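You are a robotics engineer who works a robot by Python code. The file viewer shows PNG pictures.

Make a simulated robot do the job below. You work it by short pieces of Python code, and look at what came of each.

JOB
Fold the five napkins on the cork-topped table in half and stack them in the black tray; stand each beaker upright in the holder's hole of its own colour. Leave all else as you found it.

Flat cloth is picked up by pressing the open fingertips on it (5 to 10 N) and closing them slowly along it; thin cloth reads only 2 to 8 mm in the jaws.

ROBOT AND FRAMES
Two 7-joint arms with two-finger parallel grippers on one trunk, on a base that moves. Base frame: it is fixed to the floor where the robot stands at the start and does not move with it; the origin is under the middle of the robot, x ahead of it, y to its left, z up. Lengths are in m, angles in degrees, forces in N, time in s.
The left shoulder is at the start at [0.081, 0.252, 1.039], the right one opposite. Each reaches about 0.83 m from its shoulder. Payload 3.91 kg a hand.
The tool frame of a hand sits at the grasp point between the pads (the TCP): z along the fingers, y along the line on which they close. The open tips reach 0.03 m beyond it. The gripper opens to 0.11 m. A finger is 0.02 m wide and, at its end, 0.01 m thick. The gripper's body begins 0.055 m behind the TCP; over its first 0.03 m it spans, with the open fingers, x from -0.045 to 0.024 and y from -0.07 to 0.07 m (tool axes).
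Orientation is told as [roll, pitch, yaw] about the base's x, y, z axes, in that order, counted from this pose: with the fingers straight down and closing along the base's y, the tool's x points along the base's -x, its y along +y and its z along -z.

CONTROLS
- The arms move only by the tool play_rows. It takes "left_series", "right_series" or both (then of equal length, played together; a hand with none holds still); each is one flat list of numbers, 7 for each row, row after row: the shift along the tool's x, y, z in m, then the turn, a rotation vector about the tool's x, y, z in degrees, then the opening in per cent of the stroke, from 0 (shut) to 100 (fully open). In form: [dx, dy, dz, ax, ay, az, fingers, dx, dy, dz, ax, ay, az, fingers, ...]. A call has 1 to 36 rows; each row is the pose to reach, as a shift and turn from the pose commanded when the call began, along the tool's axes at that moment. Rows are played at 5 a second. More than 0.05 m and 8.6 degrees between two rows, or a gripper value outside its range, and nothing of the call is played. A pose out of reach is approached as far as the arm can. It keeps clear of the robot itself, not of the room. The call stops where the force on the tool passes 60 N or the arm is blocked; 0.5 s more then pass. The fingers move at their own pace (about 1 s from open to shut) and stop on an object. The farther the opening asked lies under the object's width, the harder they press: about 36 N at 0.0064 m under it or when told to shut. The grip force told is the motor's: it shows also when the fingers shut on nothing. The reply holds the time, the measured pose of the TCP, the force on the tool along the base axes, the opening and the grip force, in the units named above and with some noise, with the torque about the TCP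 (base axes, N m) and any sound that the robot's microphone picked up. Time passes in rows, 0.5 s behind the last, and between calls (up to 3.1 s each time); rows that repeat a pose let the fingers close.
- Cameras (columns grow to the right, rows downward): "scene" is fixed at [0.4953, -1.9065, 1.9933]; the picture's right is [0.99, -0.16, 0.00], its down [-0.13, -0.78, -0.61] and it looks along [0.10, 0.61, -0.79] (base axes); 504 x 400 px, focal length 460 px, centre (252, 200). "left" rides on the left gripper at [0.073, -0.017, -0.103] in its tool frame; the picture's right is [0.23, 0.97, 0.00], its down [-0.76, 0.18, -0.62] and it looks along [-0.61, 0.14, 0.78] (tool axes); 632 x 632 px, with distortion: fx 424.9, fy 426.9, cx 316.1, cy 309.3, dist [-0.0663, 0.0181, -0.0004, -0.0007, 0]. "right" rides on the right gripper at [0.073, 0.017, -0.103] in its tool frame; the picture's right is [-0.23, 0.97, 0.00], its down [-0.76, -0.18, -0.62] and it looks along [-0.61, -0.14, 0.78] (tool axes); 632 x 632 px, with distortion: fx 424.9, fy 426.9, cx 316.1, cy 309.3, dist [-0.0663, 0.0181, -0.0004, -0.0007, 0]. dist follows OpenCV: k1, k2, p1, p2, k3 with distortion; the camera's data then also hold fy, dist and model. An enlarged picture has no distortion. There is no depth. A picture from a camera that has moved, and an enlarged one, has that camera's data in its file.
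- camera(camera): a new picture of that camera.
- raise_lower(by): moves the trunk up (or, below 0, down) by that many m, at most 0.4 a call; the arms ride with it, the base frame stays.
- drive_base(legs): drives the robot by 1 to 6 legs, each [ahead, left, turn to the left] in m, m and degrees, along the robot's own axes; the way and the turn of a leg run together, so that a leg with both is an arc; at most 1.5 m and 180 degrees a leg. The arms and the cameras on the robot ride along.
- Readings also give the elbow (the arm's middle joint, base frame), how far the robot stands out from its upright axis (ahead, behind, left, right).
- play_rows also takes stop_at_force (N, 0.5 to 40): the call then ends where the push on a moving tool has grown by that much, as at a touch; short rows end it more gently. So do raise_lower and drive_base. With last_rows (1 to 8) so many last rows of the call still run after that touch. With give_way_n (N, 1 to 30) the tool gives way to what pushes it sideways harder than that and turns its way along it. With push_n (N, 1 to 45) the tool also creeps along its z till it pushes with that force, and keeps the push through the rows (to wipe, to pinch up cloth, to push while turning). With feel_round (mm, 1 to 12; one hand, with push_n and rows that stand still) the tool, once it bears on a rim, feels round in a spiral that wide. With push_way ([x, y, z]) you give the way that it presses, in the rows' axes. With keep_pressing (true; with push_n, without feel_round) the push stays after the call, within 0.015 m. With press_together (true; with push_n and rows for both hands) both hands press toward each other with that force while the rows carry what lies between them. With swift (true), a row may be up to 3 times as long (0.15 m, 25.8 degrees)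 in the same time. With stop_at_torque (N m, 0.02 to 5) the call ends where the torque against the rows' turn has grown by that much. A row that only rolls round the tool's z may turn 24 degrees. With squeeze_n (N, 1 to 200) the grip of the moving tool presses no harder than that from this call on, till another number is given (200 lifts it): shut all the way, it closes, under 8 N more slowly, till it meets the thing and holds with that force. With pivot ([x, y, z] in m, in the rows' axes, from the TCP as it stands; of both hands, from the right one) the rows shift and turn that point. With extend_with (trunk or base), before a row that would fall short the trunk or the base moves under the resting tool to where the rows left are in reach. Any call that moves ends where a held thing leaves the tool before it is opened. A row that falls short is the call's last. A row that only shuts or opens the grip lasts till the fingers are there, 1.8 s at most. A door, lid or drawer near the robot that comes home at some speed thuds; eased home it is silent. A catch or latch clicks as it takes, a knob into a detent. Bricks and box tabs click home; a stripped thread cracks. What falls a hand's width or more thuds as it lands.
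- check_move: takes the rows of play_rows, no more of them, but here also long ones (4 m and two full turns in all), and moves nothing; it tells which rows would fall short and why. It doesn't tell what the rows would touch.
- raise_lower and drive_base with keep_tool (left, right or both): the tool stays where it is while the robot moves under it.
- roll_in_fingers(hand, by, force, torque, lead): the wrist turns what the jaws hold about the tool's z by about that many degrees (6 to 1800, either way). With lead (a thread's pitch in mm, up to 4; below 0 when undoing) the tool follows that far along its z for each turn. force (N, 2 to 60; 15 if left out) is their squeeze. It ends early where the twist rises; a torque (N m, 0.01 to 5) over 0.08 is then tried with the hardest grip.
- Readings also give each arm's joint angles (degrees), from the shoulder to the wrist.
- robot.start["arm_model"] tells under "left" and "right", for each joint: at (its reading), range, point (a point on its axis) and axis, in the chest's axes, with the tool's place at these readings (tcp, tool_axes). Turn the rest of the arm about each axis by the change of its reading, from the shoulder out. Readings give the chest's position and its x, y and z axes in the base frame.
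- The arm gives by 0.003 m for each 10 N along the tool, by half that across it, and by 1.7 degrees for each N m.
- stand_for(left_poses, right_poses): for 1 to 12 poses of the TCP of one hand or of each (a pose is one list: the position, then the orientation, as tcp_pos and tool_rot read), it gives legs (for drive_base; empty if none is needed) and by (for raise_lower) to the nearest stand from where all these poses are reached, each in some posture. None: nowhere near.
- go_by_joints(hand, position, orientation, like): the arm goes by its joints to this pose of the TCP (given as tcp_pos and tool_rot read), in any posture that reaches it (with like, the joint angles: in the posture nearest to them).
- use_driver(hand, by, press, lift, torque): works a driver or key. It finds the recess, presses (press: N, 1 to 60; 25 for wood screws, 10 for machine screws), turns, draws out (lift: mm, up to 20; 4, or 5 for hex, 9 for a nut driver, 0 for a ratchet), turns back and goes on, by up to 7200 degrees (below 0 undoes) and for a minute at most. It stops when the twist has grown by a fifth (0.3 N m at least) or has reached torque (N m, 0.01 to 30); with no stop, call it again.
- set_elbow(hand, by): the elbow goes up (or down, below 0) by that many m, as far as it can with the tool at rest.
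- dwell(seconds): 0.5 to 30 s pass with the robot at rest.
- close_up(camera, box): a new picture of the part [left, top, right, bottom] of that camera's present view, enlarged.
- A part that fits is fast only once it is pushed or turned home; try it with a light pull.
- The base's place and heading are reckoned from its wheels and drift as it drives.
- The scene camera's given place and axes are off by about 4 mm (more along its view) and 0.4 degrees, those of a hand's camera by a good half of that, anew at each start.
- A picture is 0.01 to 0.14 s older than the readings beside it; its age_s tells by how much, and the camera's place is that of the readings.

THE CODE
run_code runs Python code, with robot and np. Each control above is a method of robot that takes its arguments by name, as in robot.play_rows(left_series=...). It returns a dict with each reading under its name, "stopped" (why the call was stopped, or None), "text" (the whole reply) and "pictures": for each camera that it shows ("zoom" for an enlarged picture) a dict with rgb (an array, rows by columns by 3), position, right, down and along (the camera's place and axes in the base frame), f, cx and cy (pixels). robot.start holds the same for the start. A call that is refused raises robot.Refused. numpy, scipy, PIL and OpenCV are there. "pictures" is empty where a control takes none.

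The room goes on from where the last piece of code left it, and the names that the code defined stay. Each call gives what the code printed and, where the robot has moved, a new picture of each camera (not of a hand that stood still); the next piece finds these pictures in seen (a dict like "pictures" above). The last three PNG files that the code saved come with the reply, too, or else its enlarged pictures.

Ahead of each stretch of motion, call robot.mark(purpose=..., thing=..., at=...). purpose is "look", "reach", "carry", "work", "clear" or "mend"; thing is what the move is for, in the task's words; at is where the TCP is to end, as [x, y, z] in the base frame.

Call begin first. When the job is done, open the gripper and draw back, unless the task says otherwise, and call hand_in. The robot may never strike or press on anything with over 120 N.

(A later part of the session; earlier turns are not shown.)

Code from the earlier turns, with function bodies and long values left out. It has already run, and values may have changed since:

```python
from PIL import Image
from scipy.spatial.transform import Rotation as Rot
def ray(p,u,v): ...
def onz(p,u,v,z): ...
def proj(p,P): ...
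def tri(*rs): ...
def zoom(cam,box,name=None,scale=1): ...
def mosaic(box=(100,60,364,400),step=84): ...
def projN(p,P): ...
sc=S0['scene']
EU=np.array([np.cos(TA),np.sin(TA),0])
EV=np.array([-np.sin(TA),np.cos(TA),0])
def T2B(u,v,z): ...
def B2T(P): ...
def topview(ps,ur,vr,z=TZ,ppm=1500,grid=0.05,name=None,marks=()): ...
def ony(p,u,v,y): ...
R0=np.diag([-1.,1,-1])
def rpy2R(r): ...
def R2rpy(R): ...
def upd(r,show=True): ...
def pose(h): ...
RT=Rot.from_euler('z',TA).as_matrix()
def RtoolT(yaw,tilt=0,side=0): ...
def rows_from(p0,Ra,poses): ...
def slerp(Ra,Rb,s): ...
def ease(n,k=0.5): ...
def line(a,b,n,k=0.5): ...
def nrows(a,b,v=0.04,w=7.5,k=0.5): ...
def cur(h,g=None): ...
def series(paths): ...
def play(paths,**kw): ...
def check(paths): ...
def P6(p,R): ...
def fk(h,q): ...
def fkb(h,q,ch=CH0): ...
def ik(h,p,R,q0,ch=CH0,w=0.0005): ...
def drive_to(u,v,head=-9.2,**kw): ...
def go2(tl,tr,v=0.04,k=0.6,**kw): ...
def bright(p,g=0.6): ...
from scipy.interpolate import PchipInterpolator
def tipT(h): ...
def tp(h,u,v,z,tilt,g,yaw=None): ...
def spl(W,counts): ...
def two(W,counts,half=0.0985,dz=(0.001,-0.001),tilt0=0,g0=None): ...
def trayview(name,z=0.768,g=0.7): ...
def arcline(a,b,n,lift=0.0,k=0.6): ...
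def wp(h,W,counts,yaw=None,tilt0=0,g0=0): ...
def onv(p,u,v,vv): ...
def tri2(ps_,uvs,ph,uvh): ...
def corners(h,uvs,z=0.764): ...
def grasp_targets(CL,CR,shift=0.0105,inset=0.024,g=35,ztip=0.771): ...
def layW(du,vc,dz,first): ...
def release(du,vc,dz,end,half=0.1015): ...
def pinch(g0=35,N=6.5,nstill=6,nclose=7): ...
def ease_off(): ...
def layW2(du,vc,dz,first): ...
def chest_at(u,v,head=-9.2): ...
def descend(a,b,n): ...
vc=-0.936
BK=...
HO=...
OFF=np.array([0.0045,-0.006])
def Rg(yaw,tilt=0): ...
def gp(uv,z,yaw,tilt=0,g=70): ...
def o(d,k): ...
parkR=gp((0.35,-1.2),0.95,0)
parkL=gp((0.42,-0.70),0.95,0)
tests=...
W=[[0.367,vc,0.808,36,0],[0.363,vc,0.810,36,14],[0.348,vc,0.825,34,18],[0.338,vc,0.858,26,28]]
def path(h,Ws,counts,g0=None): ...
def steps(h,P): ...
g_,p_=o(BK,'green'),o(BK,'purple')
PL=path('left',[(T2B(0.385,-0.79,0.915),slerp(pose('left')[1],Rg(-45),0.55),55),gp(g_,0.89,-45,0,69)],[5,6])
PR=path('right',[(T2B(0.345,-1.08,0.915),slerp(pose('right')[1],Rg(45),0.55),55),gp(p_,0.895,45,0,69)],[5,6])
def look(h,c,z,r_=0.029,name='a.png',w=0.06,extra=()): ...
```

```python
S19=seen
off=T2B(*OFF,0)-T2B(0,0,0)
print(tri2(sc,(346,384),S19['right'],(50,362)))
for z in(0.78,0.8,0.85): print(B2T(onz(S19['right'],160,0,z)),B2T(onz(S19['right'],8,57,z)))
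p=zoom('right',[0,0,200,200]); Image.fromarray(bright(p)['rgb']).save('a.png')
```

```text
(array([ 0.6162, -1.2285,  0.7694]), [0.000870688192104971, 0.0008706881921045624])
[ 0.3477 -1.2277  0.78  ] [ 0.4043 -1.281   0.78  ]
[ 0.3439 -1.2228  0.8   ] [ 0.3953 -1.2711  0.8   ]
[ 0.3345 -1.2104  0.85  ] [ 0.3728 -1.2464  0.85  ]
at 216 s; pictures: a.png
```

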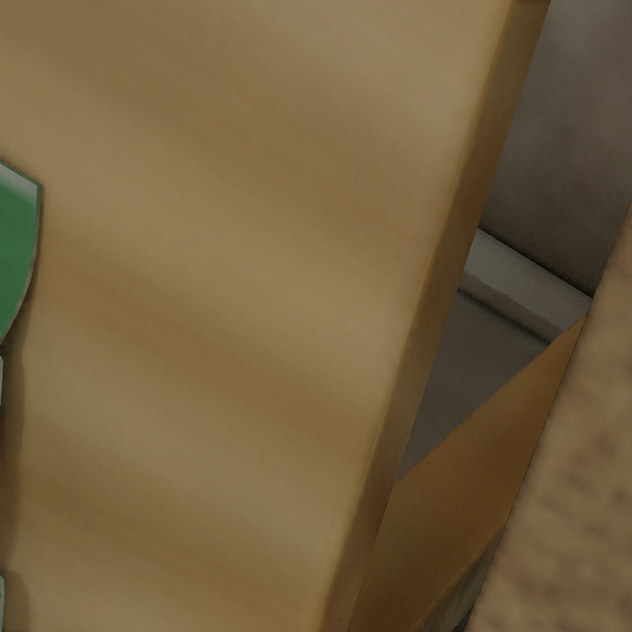

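```python
def pick(h,c,yaw,tilt=0,z=0.829,name=''):
    t=gp(c,z,yaw,tilt,cur(h)[2])
    robot.mark(purpose='reach',thing=name+' beaker',at=[float(x) for x in t[0]])
    P=descend(cur(h),t,5); P+= [(t[0],t[1],0)]
    return play({h:P},squeeze_n=10)
r=pick('left',(0.4480,-0.7338),-45,name='green')
```

```text
t 218.9 stopped None
  left T [ 0.448  -0.7334  0.8286] rot [0.3, 0.0, -54.2] F [-0.6, -0.2, -0.7] M [0.04, -0.09, 0.0] w 0.0569 9.0 q [120.2, 20.5, -89.6, 65.5, 87.5, -88.2, -0.6] elb [0.501, -0.8581, 1.0289]
  right T [ 0.3714 -1.1349  0.8944] rot [-0.2, 0.1, 35.8] F [0.5, 0.0, 0.0] M [-0.01, 0.07, 0.01] w 0.0761 0.1 q [123.9, 45.0, -84.4, 94.2, 90.7, -96.1, 4.9] elb [0.317, -1.647, 1.0521]
  base [0.0535, -1.1369, -8.5] [-0.1901 -0.8875] chest [0.1159, -1.1454, 1.0567]
  > left joints allow a turn about the tool's z of: [170.0, -170.0]
  > stops so far: 1
at 219 s; pictures: scene, left
```

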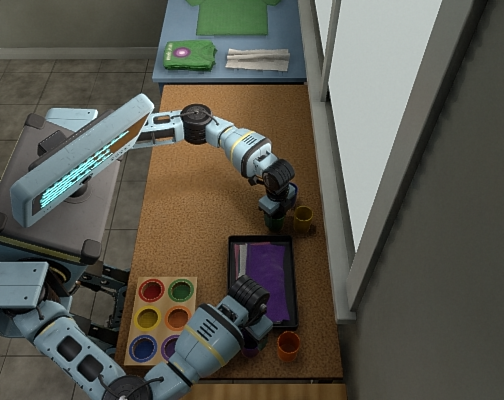

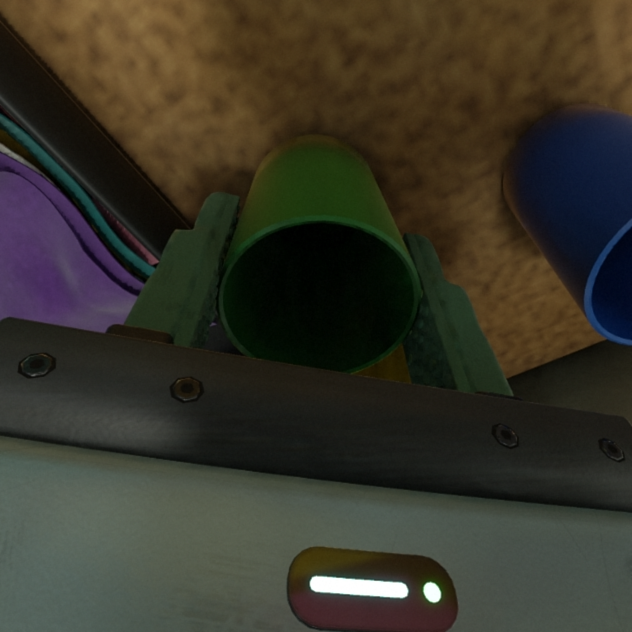

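```python
def carry(h,hole,yaw0,yaw1,tilt,mids,counts,name,zh=0.878):
    c=B2T(pose(h)[0])
    Ws=[gp(c[:2],0.868,yaw0,tilt,0)]+[gp(m[:2],m[2],m[3],tilt,0) for m in mids]+[gp(hole,zh,yaw1,tilt,0)]
    P=path(h,Ws,counts,g0=0); print(steps(h,P))
    robot.mark(purpose='carry',thing=name+' beaker',at=[float(x) for x in T2B(hole[0],hole[1],0.833)])
    return play({h:P})
def holecheck(h,hole,zgrasp=0.8286):
    p=robot.camera(camera=h)['pictures'][h]; c=B2T(pose(h)[0]); zb=c[2]-(zgrasp-0.76)
    w=0.055
    topview([bright(p)],(hole[0]-w,hole[0]+w),(hole[1]-w,hole[1]+w),z=0.792,ppm=6000,grid=0.01,name='a.png',marks=[(c[0],c[1],0.02875),(c[0],c[1],0.0375)])
    topview([bright(p)],(hole[0]-w,hole[0]+w),(hole[1]-w,hole[1]+w),z=zb,ppm=6000,grid=0.01,name='b.png',marks=[(c[0],c[1],0.0255)])
    print('tcp',c); return p
hg=o(HO,'green')
r=carry('left',hg,-45,-45,0,[(0.39,-0.775,0.912,-45),(0.23,-0.925,0.912,-45)],[3,4,7,5],'green')
pg=holecheck('left',hg)
```

```text
(np.float64(0.0362826866721241), np.float64(0.14126984126984127))
t 223.1 stopped None
  left T [ 0.1711 -0.9764  0.88  ] rot [-0.1, 0.1, -54.2] F [-0.4, 0.0, -1.3] M [0.0, -0.04, 0.0] w 0.0569 9.0 q [126.6, -2.0, -88.7, 102.8, 93.7, -90.4, 59.2] elb [0.4909, -0.9881, 1.0661]
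  right T [ 0.3714 -1.135   0.8944] rot [-0.2, 0.0, 35.8] F [0.2, 0.0, 0.0] M [0.01, 0.03, 0.0] w 0.0761 0.1 q [123.9, 45.0, -84.4, 94.2, 90.7, -96.2, 4.9] elb [0.317, -1.647, 1.0521]
  base [0.0535, -1.1369, -8.5] [-0.1901 -0.8875] chest [0.1159, -1.1456, 1.0563]
  > left joints allow a turn about the tool's z of: [230.0, -110.0]
  > stops so far: 1
tcp [ 0.1711 -0.9764  0.88  ]
at 223 s; pictures: scene, left, a.png, b.png
```

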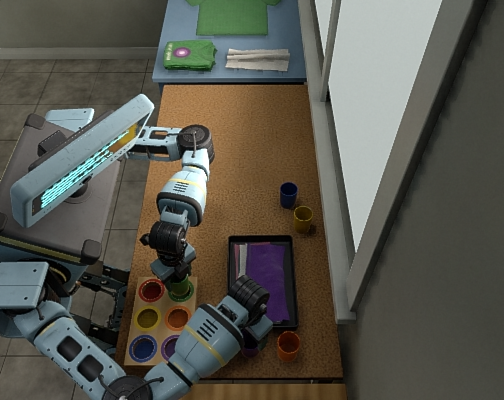

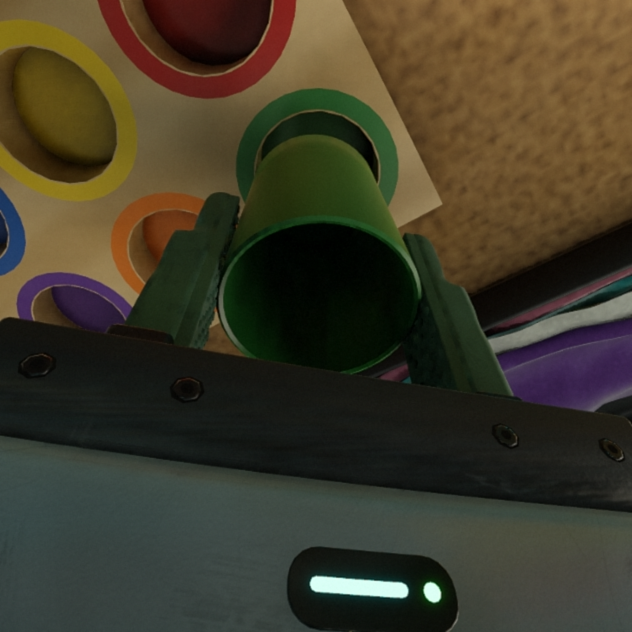

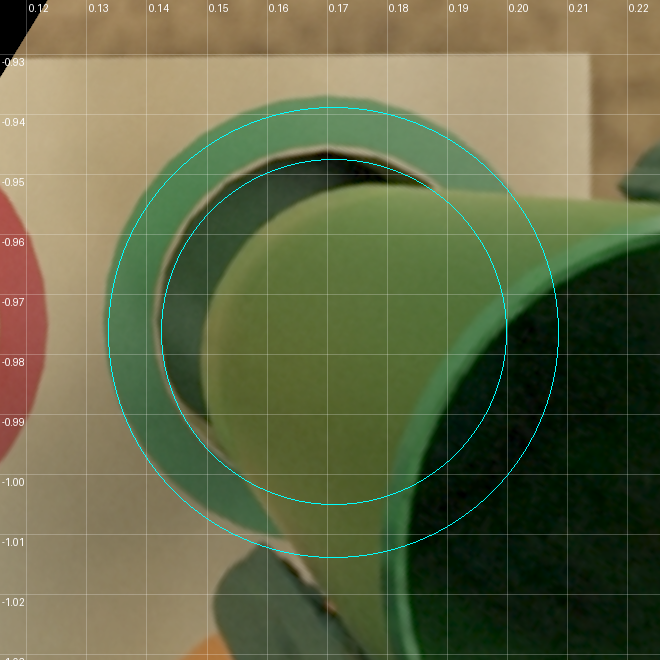

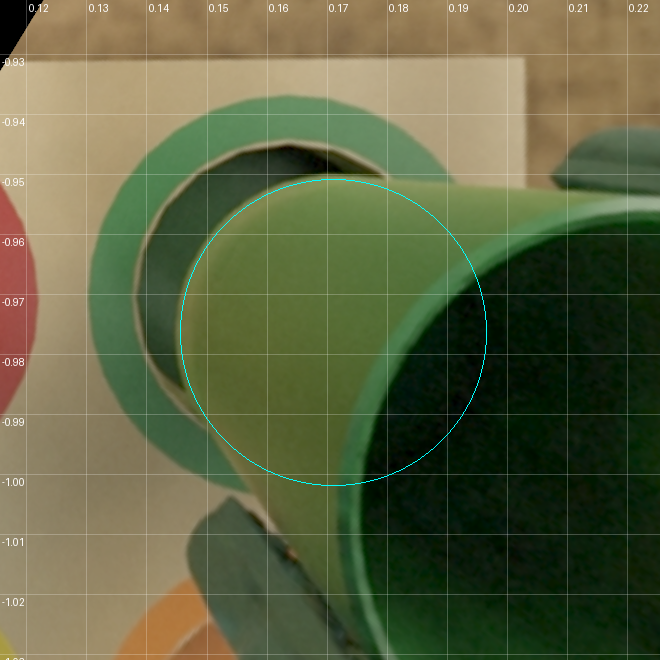

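```python
def insert(h,d,yaw,tilt=0,zend=0.826):
    c=B2T(pose(h)[0]); t=c[:2]+np.array(d); R=pose(h)[1]
    zs=np.linspace(c[2],zend,9)[1:]
    P=[(T2B(t[0],t[1],z),R,0) for z in zs]
    return play({h:P},stop_at_force=3.5)
r=insert('left',(-0.0003,0.0013),-45)
```

```text
t 225.5 stopped stopped in row 7 (left hand): the force on the tool changed by as much as was asked; the commanded pose now lies on the row's line, as far along as the tool got
  left T [ 0.171  -0.9752  0.8404] rot [-0.2, 0.1, -54.2] F [-0.3, -0.1, -1.2] M [0.01, -0.04, -0.01] w 0.0569 8.9 q [122.8, -1.8, -92.2, 103.2, 89.3, -87.8, 59.3] elb [0.4921, -0.9871, 1.042]
  right T [ 0.3713 -1.1349  0.8944] rot [-0.2, 0.1, 35.8] F [0.3, 0.2, 0.2] M [-0.02, 0.04, 0.01] w 0.0761 0.0 q [123.9, 45.0, -84.4, 94.2, 90.7, -96.1, 4.9] elb [0.317, -1.647, 1.0521]
  base [0.0535, -1.1369, -8.5] [-0.1901 -0.8875] chest [0.1159, -1.1454, 1.0563]
  > left joints allow a turn about the tool's z of: [230.0, -110.0]
  > stops so far: 1
  > stopped in row 7 (left hand): the force on the tool changed by as much as was asked; the commanded pose now lies on the row's line, as far along as the tool got
at 226 s; pictures: scene, left
```

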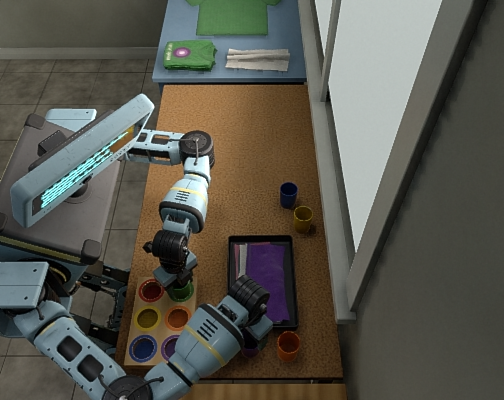

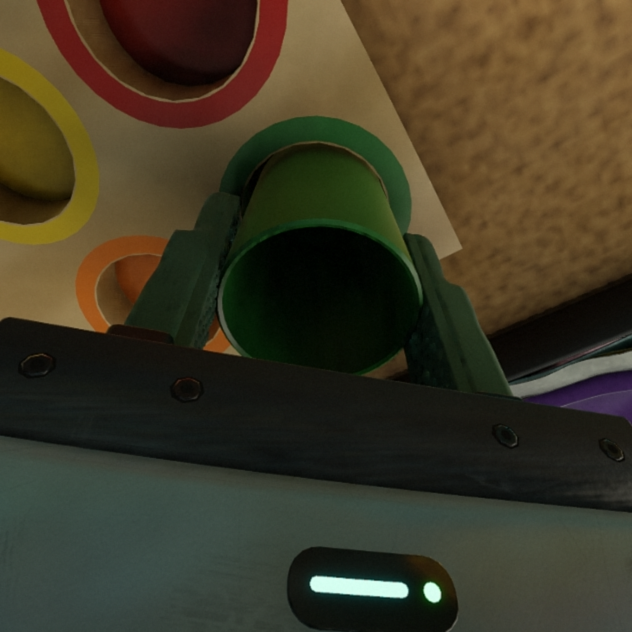

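```python
hr=(0.0860,-0.9750); hy=(0.0860,-1.0595)
ims=[]
for z in(0.792,0.776,0.772,0.768,0.764):
    topview([bright(pg)],(0.04,0.13),(-1.105,-1.015),z=z,ppm=4000,grid=0,name='a.png',marks=[(hy[0],hy[1],0.0288)]); ims.append(np.array(Image.open('a.png')))
Image.fromarray(np.vstack([np.hstack(ims[:3]),np.hstack(ims[3:]+[ims[0]*0])])).save('a.png')
zoom('scene',[135,265,205,320],'b.png',2);
```

```text
at 226 s; pictures: a.png, b.png
```

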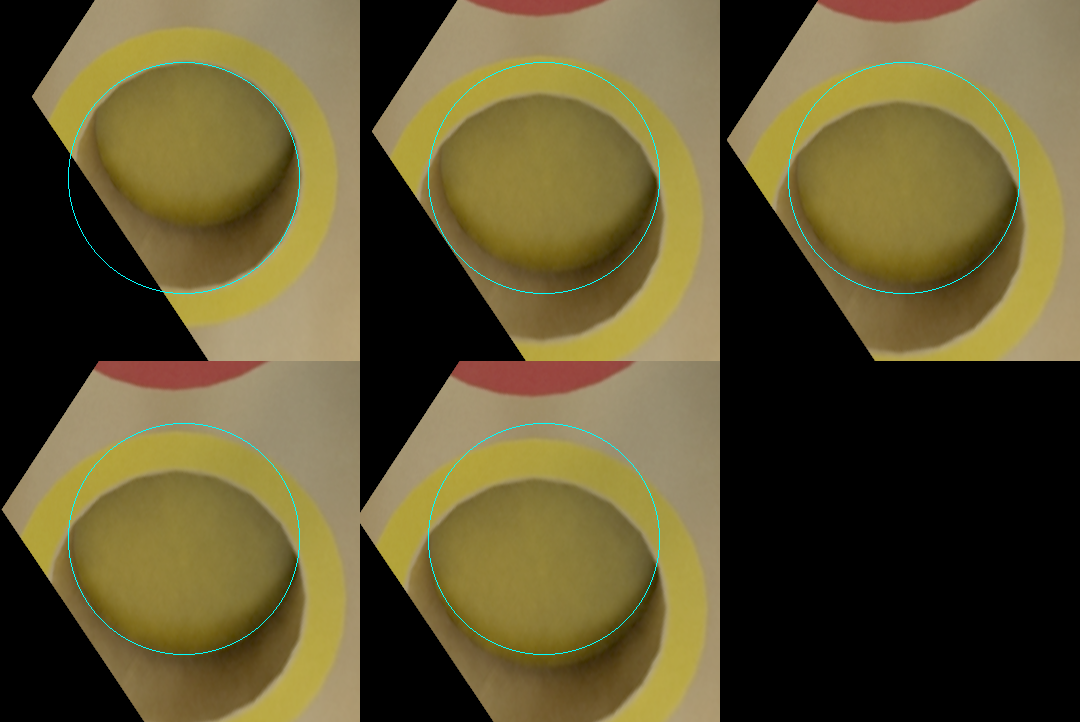

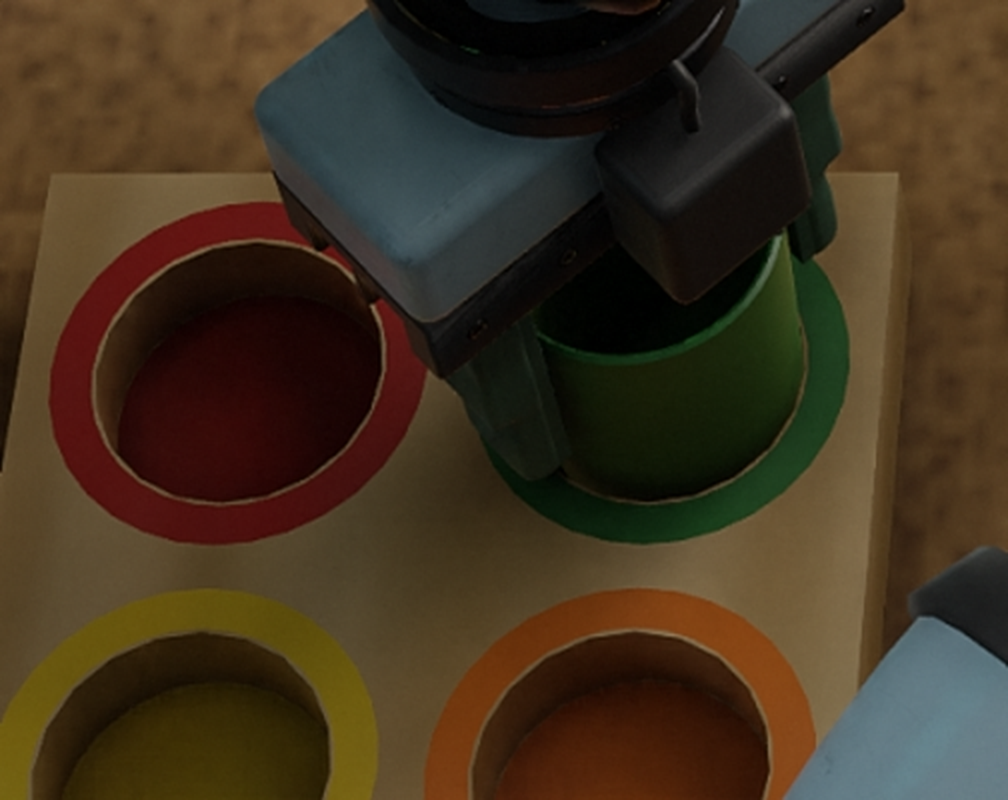

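```python
c=B2T(pose('left')[0]); R=pose('left')[1]
robot.mark(purpose='carry',thing='green beaker',at=[float(x) for x in T2B(c[0],c[1],0.8345)])
r=play({'left':[(T2B(c[0],c[1],0.837),R,0),(T2B(c[0],c[1],0.8345),R,0),(T2B(c[0],c[1],0.8345),R,0),(T2B(c[0],c[1],0.8345),R,66)]})
y_=np.array(BK['yellow'])+[0.0032,-0.008]
PL=path('left',[gp(c[:2],0.89,-45,0,67),gp((0.26,-0.91),0.915,-39,4,69),gp((0.46,-0.775),0.912,-25,15,69),gp(y_,0.89,-20,18,69)],[3,4,7,5],g0=66)
print(steps('left',PL))
robot.mark(purpose='reach',thing='yellow beaker',at=[float(x) for x in PL[-1][0]])
ck=robot.check_move(**series({'left':PL+[gp(y_,0.829,-20,18,69)]})); print(ck['text'])
if 'every row' in ck['text']: r=play({'left':PL})
look('left',y_,0.835); zoom('scene',[120,255,220,375],'b.png',2);
```

```text
t 226.6 stopped None
  left T [ 0.1711 -0.9751  0.8338] rot [-0.2, 0.0, -54.1] F [-0.1, -0.1, -1.0] M [0.02, -0.01, 0.0] w 0.0729 0.1 q [122.2, -1.8, -92.8, 103.2, 88.5, -87.3, 59.4] elb [0.4922, -0.9871, 1.0379]
  right T [ 0.3714 -1.1349  0.8943] rot [-0.2, 0.1, 35.8] F [0.3, 0.1, 0.3] M [-0.02, 0.04, 0.01] w 0.0761 0.2 q [123.9, 45.0, -84.4, 94.2, 90.7, -96.1, 4.9] elb [0.3171, -1.647, 1.051]
  base [0.0535, -1.1369, -8.5] [-0.1901 -0.8875] chest [0.116, -1.1455, 1.0563]
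  > left joints allow a turn about the tool's z of: [230.0, -110.0]
  > stops so far: 1
(np.float64(0.03873550638368955), np.float64(2.9047444189776614))
every row is in reach
t 230.9 stopped None
  left T [ 0.534  -0.7366  0.8903] rot [-0.3, -17.8, -29.2] F [-0.6, 0.0, -0.9] M [-0.02, -0.1, 0.01] w 0.076 0.0 q [123.4, 16.6, -84.8, 52.9, 82.4, -77.1, 15.7] elb [0.5029, -0.8809, 1.0501]
  right T [ 0.3714 -1.1348  0.8945] rot [-0.3, 0.1, 35.9] F [0.4, 0.0, 0.3] M [0.0, 0.05, 0.01] w 0.0761 0.0 q [123.8, 45.0, -84.4, 94.2, 90.6, -96.1, 4.9] elb [0.3169, -1.647, 1.052]
  base [0.0535, -1.1369, -8.5] [-0.1901 -0.8875] chest [0.1159, -1.1453, 1.0569]
  > left joints allow a turn about the tool's z of: [180.0, -160.0]
  > stops so far: 1
at 231 s; pictures: scene, left, a.png, b.png
```

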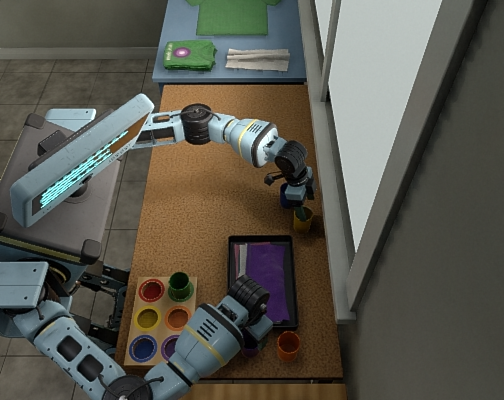

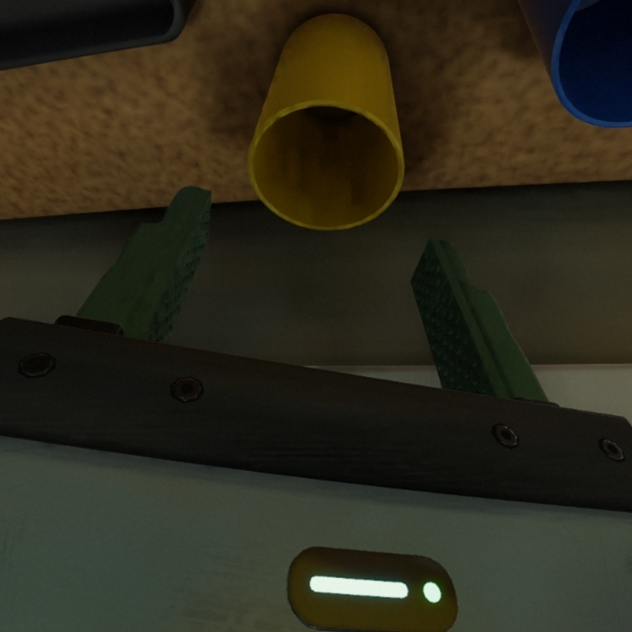

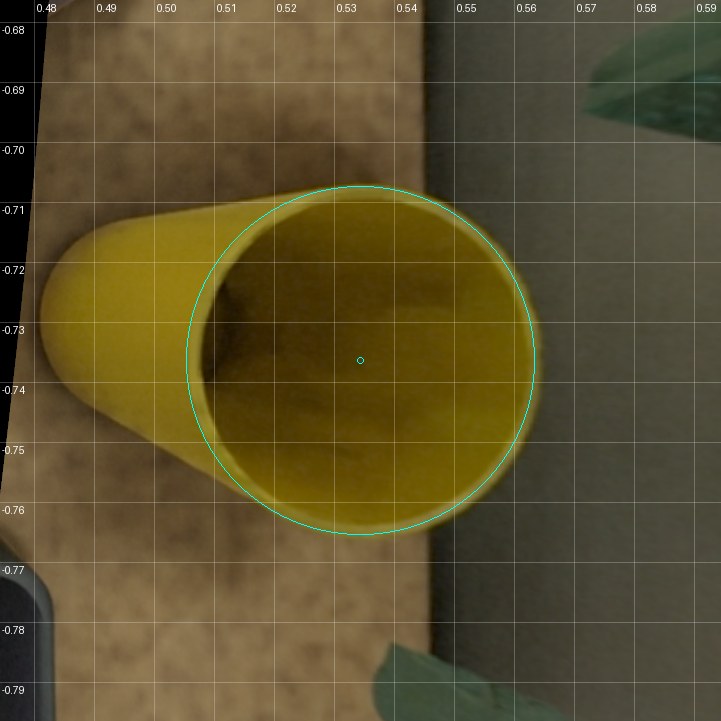

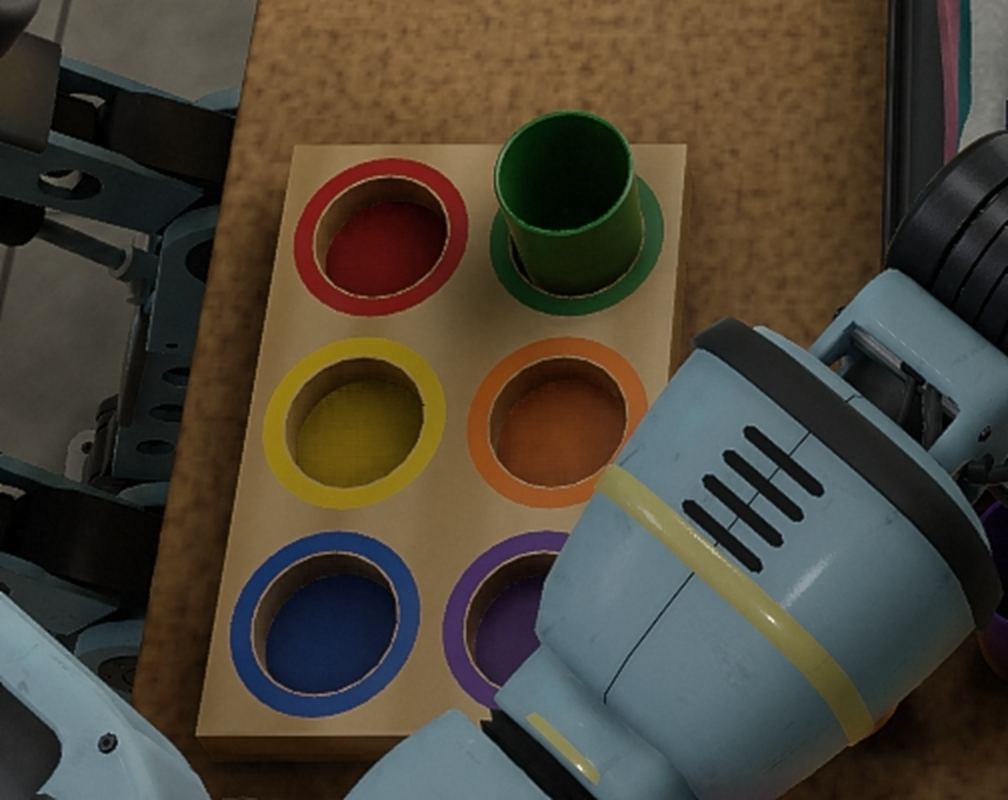

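```python
pl=robot.camera(camera='left')['pictures']['left']
oo,dd=ray(pl,400,365); ot=B2T(oo); dt=np.array([dd@EU,dd@EV,dd[2]])
for s in np.arange(0.15,0.26,0.01):
    P=ot+dt*s; print(P, 0.369+0.0035+(0.605-0.369)*(1.9933-P[2])/1.2333)
Image.fromarray(bright(pl,0.5)['rgb']).save('a.png')
```

```text
[ 0.5668 -0.7103  0.898 ] 0.5820894138391436
[ 0.5757 -0.7098  0.8935] 0.5829566710130032
[ 0.5846 -0.7094  0.889 ] 0.5838239281868628
[ 0.5935 -0.709   0.8844] 0.5846911853607224
[ 0.6024 -0.7085  0.8799] 0.585558442534582
[ 0.6113 -0.7081  0.8754] 0.5864256997084416
[ 0.6202 -0.7077  0.8708] 0.5872929568823012
[ 0.6291 -0.7072  0.8663] 0.5881602140561608
[ 0.638  -0.7068  0.8618] 0.5890274712300204
[ 0.647  -0.7064  0.8572] 0.58989472840388
[ 0.6559 -0.7059  0.8527] 0.5907619855777397
[ 0.6648 -0.7055  0.8482] 0.5916292427515992
at 231 s; pictures: a.png
```

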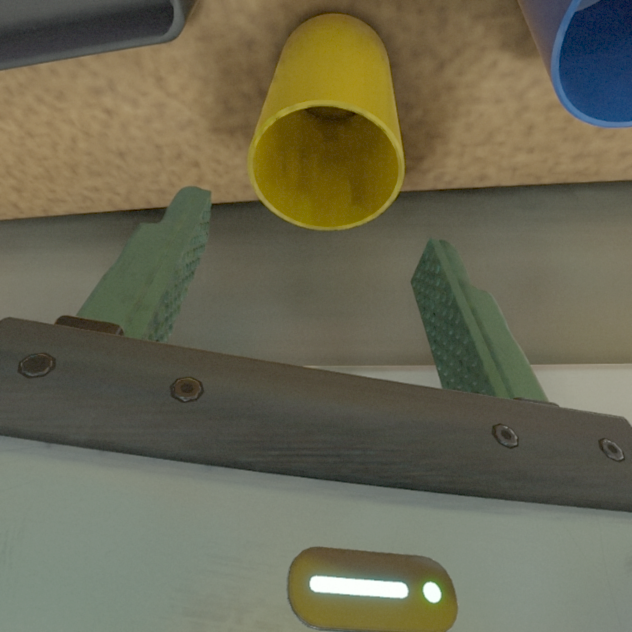

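```python
y_=np.array([0.5345,-0.7365]); g0=cur('left')[2]
P=path('left',[gp(y_,0.868,-7,18,g0),gp(y_,0.829,-2,18,g0)],[3,4]); P+=[(P[-1][0],P[-1][1],0)]
robot.mark(purpose='reach',thing='yellow beaker',at=[float(x) for x in P[-1][0]])
ck=robot.check_move(**series({'left':P})); print(ck['text'])
if 'every row' in ck['text']:
    r=play({'left':P},squeeze_n=10)
hy=np.array(HO['yellow'])+[0.0043,-0.0045]
c=B2T(pose('left')[0])
Ws=[gp(c[:2]+[-0.003,0],0.866,-2,18,0),gp((0.47,-0.775),0.925,-14,18,0),gp((0.25,-0.945),0.935,-62,18,0),gp((0.115,-1.04),0.922,-88,18,0),gp(hy,0.878,-92,18,0)]
PY=path('left',Ws,[3,4,8,6,4],g0=0); print(steps('left',PY))
ck=robot.check_move(**series({'left':PY+[gp(hy,0.832,-92,18,0)]})); print(ck['text'])
```

```text
every row is in reach
t 234.2 stopped None
  left T [ 0.5343 -0.7362  0.8292] rot [0.3, -18.2, -11.1] F [-0.5, 0.1, -0.4] M [-0.02, -0.08, 0.0] w 0.0572 9.8 q [119.5, 15.1, -89.6, 53.4, 76.3, -72.9, 37.6] elb [0.5029, -0.8899, 1.025]
  right T [ 0.3714 -1.135   0.8944] rot [-0.2, 0.1, 35.8] F [0.5, -0.1, 0.3] M [0.01, 0.07, 0.01] w 0.0761 0.1 q [123.8, 45.0, -84.4, 94.2, 90.7, -96.1, 4.9] elb [0.3169, -1.647, 1.052]
  base [0.0535, -1.1369, -8.5] [-0.1901 -0.8875] chest [0.1159, -1.1454, 1.0568]
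  > left joints allow a turn about the tool's z of: [210.0, -140.0]
  > stops so far: 1
(np.float64(0.03901570773070879), np.float64(6.809084010695253))
every row is in reach
at 234 s; pictures: scene, left
```

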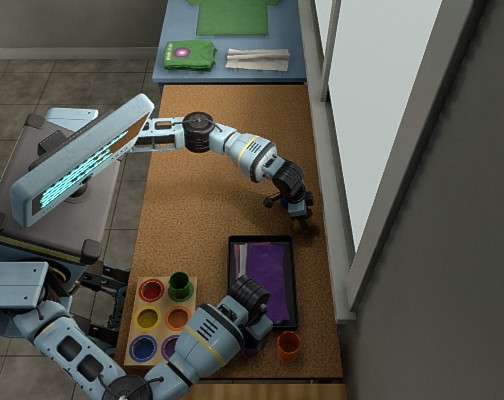

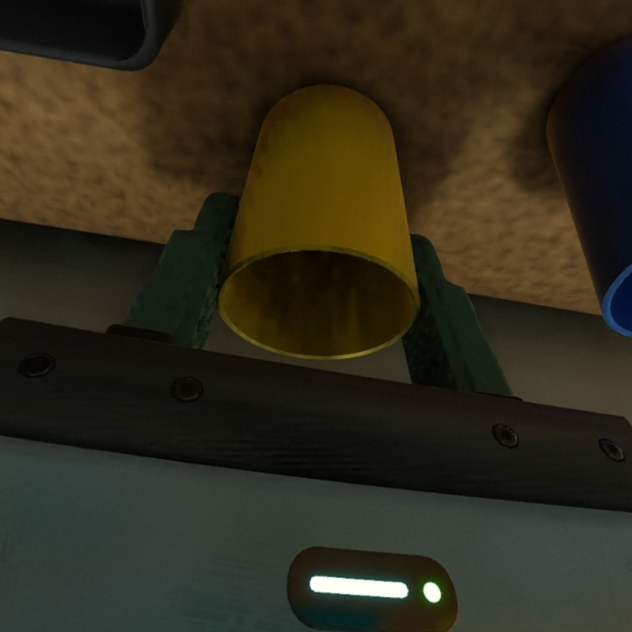

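```python
robot.mark(purpose='carry',thing='yellow beaker',at=[float(x) for x in T2B(hy[0],hy[1],0.837)])
r=play({'left':PY})
pyl=holecheck('left',hy,0.8292)
```

```text
t 239.7 stopped None
  left T [ 0.0861 -1.058   0.8782] rot [0.1, -18.0, -101.3] F [-0.2, -0.5, -1.2] M [0.03, -0.01, 0.0] w 0.0571 9.5 q [123.7, -9.9, -87.8, 109.7, 82.8, -75.9, 27.8] elb [0.476, -1.032, 1.0478]
  right T [ 0.3714 -1.1349  0.8944] rot [-0.2, 0.1, 35.8] F [0.5, 0.0, 0.2] M [-0.01, 0.07, 0.01] w 0.0761 0.2 q [124.0, 45.0, -84.3, 94.2, 90.7, -96.2, 4.9] elb [0.3171, -1.647, 1.0509]
  base [0.0535, -1.1369, -8.5] [-0.1901 -0.8875] chest [0.1161, -1.1451, 1.0557]
  > left joints allow a turn about the tool's z of: [200.0, -150.0]
  > stops so far: 1
tcp [ 0.0861 -1.058   0.8782]
at 240 s; pictures: scene, left, a.png, b.png
```

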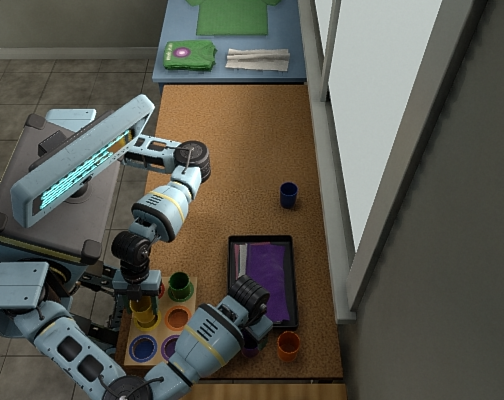

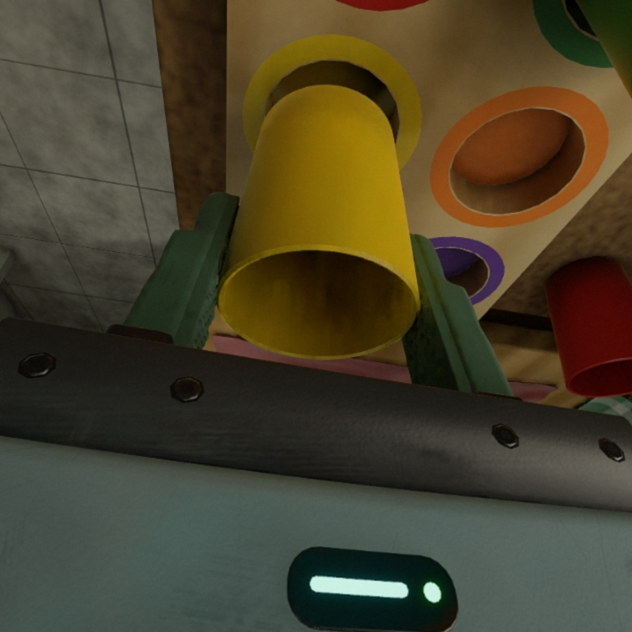

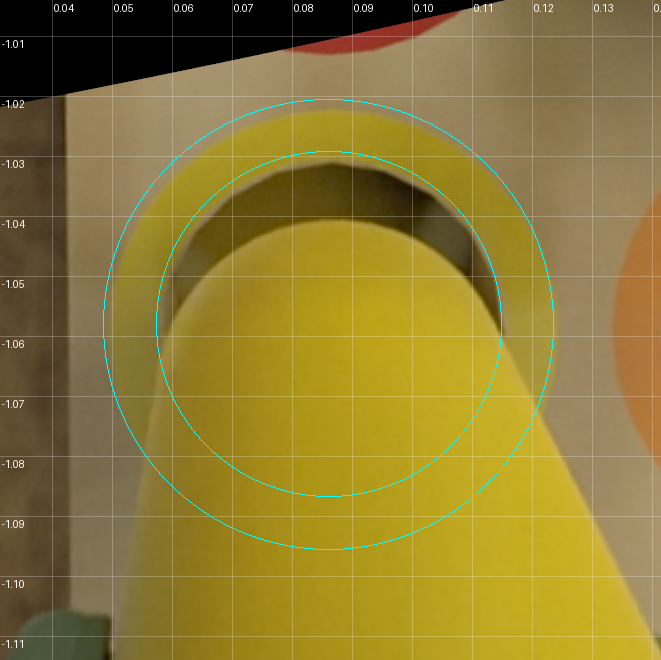

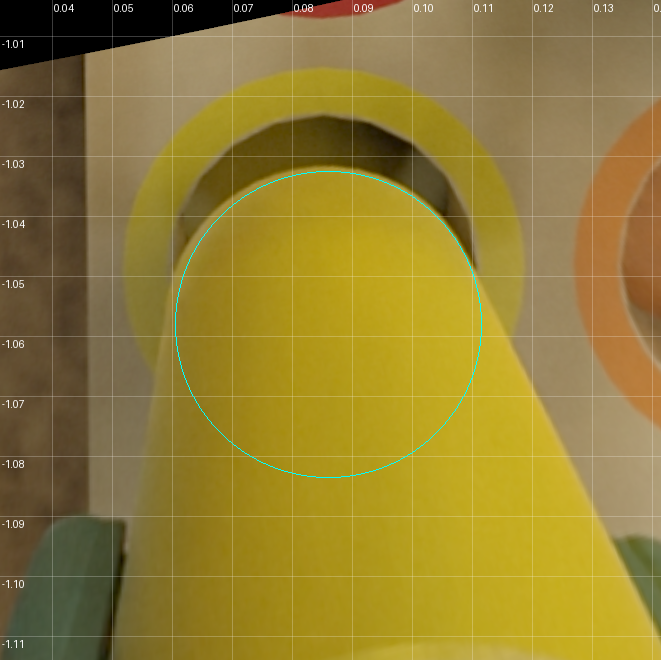

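```python
def put(h,d,zgrasp):
    c=B2T(pose(h)[0]); t=c[:2]+np.array(d); R=pose(h)[1]; ze=zgrasp+0.008
    P=[(T2B(t[0],t[1],z),R,0) for z in np.linspace(c[2],ze,9)[1:]]
    r=play({h:P},stop_at_force=5)
    z=B2T(pose(h)[0])[2]
    return r,(z<ze+0.006)
def letgo(h,name):
    p,R=pose(h); robot.mark(purpose='clear',thing=name+' beaker',at=[float(x) for x in p+[0,0,0.056]])
    return [(p,R,66)]
r,ok=put('left',(0.0012,-0.002),0.8292); print(ok)
if ok:
    c=B2T(pose('left')[0]); b_=np.array(BK['blue'])+[0.0033,-0.008]
    r=play({'left':letgo('left','yellow')})
    PL=path('left',[gp(c[:2],0.893,-92,18,67),gp((0.15,-1.0),0.92,-85,15,69),gp((0.41,-0.715),0.915,-45,9,69),gp(b_,0.895,-30,8,69)],[3,4,10,5],g0=66); print(steps('left',PL))
    ck=robot.check_move(**series({'left':PL+[gp(b_,0.829,-30,8,69)]})); print(ck['text'])
    robot.mark(purpose='reach',thing='blue beaker',at=[float(x) for x in PL[-1][0]])
    if 'every row' in ck['text']: r=play({'left':PL})
    look('left',b_,0.835); zoom('scene',[120,255,220,375],'b.png',2);
```

```text
t 242.1 stopped stopped in row 8 (left hand): the force on the tool changed by as much as was asked; the commanded pose now lies on the row's line, as far along as the tool got
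  left T [ 0.0871 -1.0604  0.8402] rot [0.0, -18.0, -101.2] F [-0.2, -0.6, -1.1] M [0.04, -0.02, 0.0] w 0.0571 9.3 q [120.9, -10.2, -92.8, 109.0, 78.7, -72.5, 27.9] elb [0.4749, -1.033, 1.03]
  right T [ 0.3714 -1.1349  0.8944] rot [-0.2, 0.1, 35.8] F [0.5, 0.0, 0.2] M [0.0, 0.07, 0.01] w 0.0761 0.0 q [124.0, 45.0, -84.3, 94.2, 90.7, -96.2, 4.9] elb [0.3171, -1.647, 1.0509]
  base [0.0535, -1.1369, -8.5] [-0.1901 -0.8875] chest [0.116, -1.1451, 1.0559]
  > left joints allow a turn about the tool's z of: [200.0, -160.0]
  > stops so far: 1
  > stopped in row 8 (left hand): the force on the tool changed by as much as was asked; the commanded pose now lies on the row's line, as far along as the tool got
True
t 242.7 stopped None
  left T [ 0.087  -1.0604  0.8402] rot [0.0, -18.0, -101.2] F [-0.2, -0.7, -0.7] M [0.06, -0.02, 0.0] w 0.0731 0.1 q [120.9, -10.2, -92.8, 109.0, 78.7, -72.5, 27.9] elb [0.4749, -1.033, 1.03]
  right T [ 0.3714 -1.135   0.8944] rot [-0.3, 0.1, 35.8] F [0.5, 0.0, 0.2] M [-0.01, 0.07, 0.01] w 0.0761 0.1 q [124.0, 45.0, -84.3, 94.2, 90.7, -96.2, 4.9] elb [0.3171, -1.647, 1.0509]
  base [0.0535, -1.1369, -8.5] [-0.1901 -0.8875] chest [0.1161, -1.1451, 1.0559]
  > left joints allow a turn about the tool's z of: [200.0, -160.0]
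  > stops so far: 1
(np.float64(0.04406252407172337), np.float64(4.656462620138537))
every row is in reach
t 247.5 stopped None
  left T [ 0.4944 -0.6371  0.8953] rot [-0.1, -8.0, -39.2] F [-0.4, -0.3, -1.0] M [0.02, -0.06, 0.01] w 0.076 0.0 q [125.1, 28.5, -86.1, 58.9, 89.1, -87.0, -0.3] elb [0.4921, -0.8129, 1.057]
  right T [ 0.3714 -1.1349  0.8945] rot [-0.3, 0.0, 35.9] F [0.2, 0.0, 0.3] M [0.0, 0.03, 0.01] w 0.0761 0.1 q [123.9, 45.0, -84.4, 94.2, 90.7, -96.1, 4.9] elb [0.3169, -1.6471, 1.0519]
  base [0.0535, -1.1369, -8.5] [-0.1901 -0.8875] chest [0.1158, -1.1452, 1.0565]
  > left joints allow a turn about the tool's z of: [170.0, -170.0]
  > stops so far: 1
at 247 s; pictures: scene, left, a.png, b.png
```

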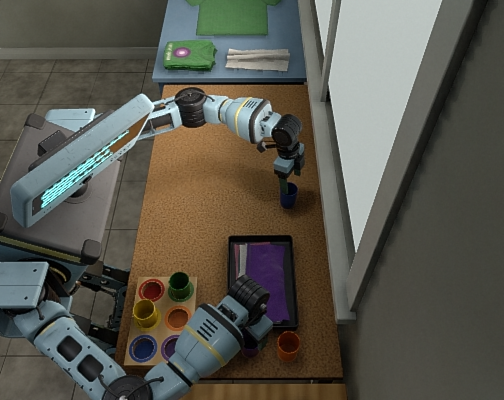

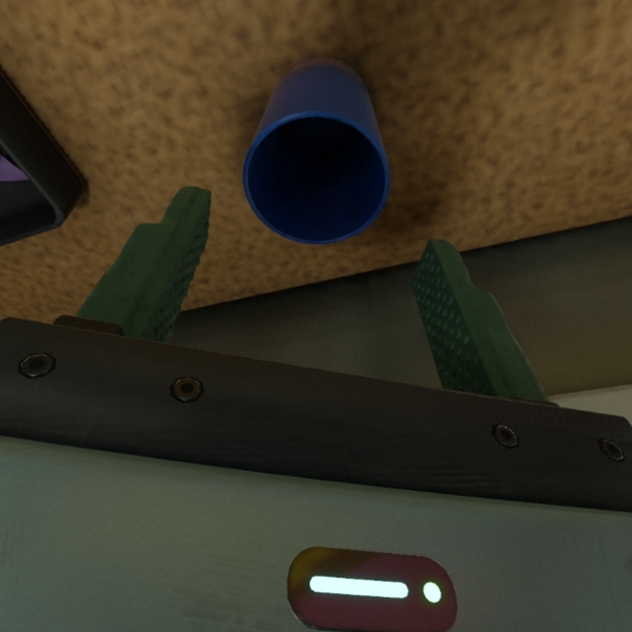

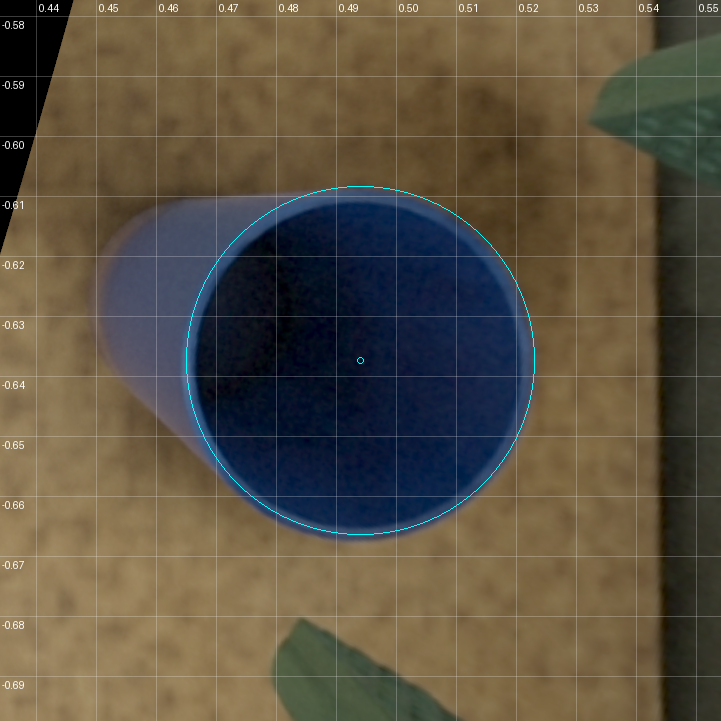

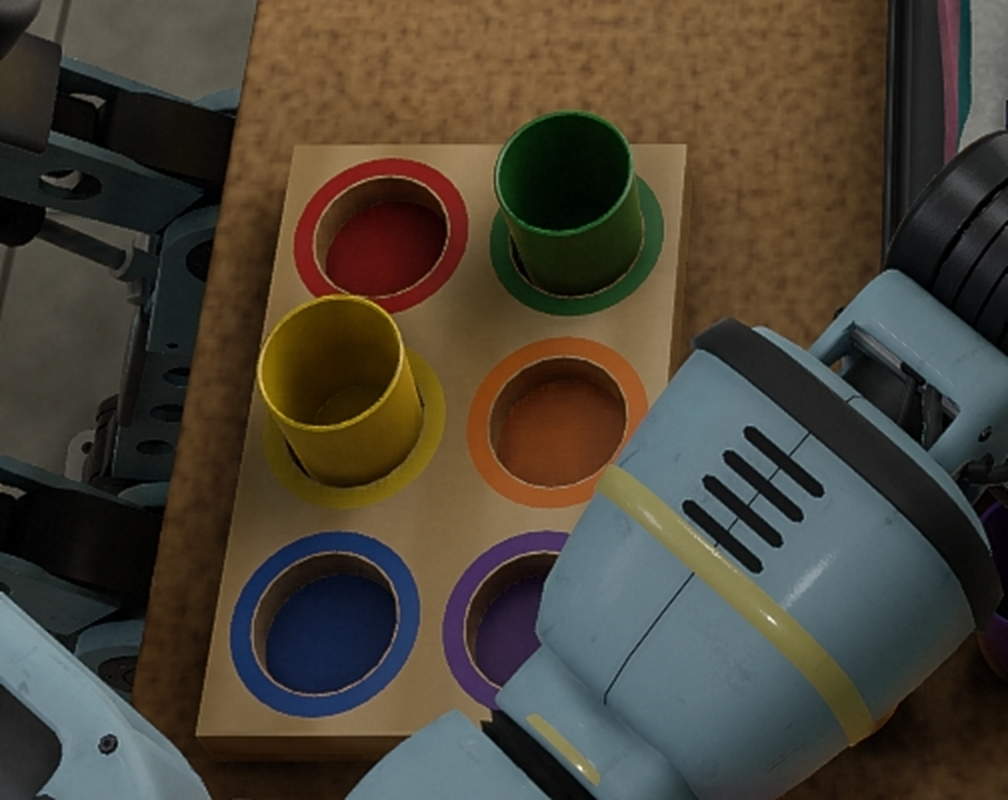

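```python
r=pick('right',(0.3724,-1.1340),45,name='purple')
zg=B2T(pose('right')[0])[2]
hp=np.array(HO['purple'])+[0.006,-0.006]
if 0.05<r['right_grip_width']<0.062:
    c=B2T(pose('right')[0])
    Ws=[gp(c[:2],0.872,45,0,0),gp((0.355,-1.135),0.915,45,0,0),gp((0.29,-1.139),0.925,45,0,0),gp((0.205,-1.143),0.915,45,0,0),gp(hp,0.878,45,0,0)]
    P=path('right',Ws,[3,3,3,4,4],g0=0); print(steps('right',P))
    ck=robot.check_move(**series({'right':P+[gp(hp,0.835,45,0,0)]})); print(ck['text'])
    if 'every row' in ck['text']:
        robot.mark(purpose='carry',thing='purple beaker',at=[float(x) for x in T2B(hp[0],hp[1],0.839)])
        r=play({'right':P}); pp=holecheck('right',hp,zg)
```

```text
t 250.4 stopped None
  left T [ 0.4944 -0.6372  0.8952] rot [0.0, -8.0, -39.3] F [-0.4, -0.2, -0.9] M [0.02, -0.06, 0.0] w 0.076 0.1 q [125.1, 28.5, -86.1, 59.1, 89.0, -86.9, -0.2] elb [0.4921, -0.8129, 1.057]
  right T [ 0.3717 -1.1341  0.8287] rot [-0.2, 0.1, 35.9] F [0.3, 0.2, 0.1] M [-0.01, 0.06, 0.01] w 0.0572 6.5 q [117.2, 45.0, -86.0, 94.3, 85.5, -90.2, 4.7] elb [0.3161, -1.647, 1.021]
  base [0.0535, -1.1369, -8.5] [-0.1901 -0.8875] chest [0.1158, -1.1452, 1.0565]
  > right joints allow a turn about the tool's z of: [170.0, -170.0]
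  > stops so far: 1
(np.float64(0.024871149335594058), np.float64(0.11797267447579561))
every row is in reach
t 254.2 stopped None
  left T [ 0.4945 -0.6374  0.895 ] rot [0.0, -8.0, -39.3] F [-0.5, 0.0, -0.9] M [-0.01, -0.08, 0.0] w 0.076 0.1 q [125.4, 28.5, -86.0, 59.1, 89.0, -87.1, -0.1] elb [0.4932, -0.813, 1.0561]
  right T [ 0.1725 -1.1445  0.8785] rot [0.4, -0.2, 35.8] F [0.3, 0.0, -0.2] M [0.0, 0.04, 0.01] w 0.0572 6.4 q [121.1, 66.8, -81.8, 139.0, 94.3, -94.3, 28.0] elb [0.2091, -1.7111, 1.0409]
  base [0.0535, -1.1369, -8.5] [-0.1901 -0.8875] chest [0.1162, -1.1451, 1.0542]
  > right joints allow a turn about the tool's z of: [140.0, -200.0]
  > stops so far: 1
tcp [ 0.1725 -1.1445  0.8785]
at 254 s; pictures: scene, right, a.png, b.png
```

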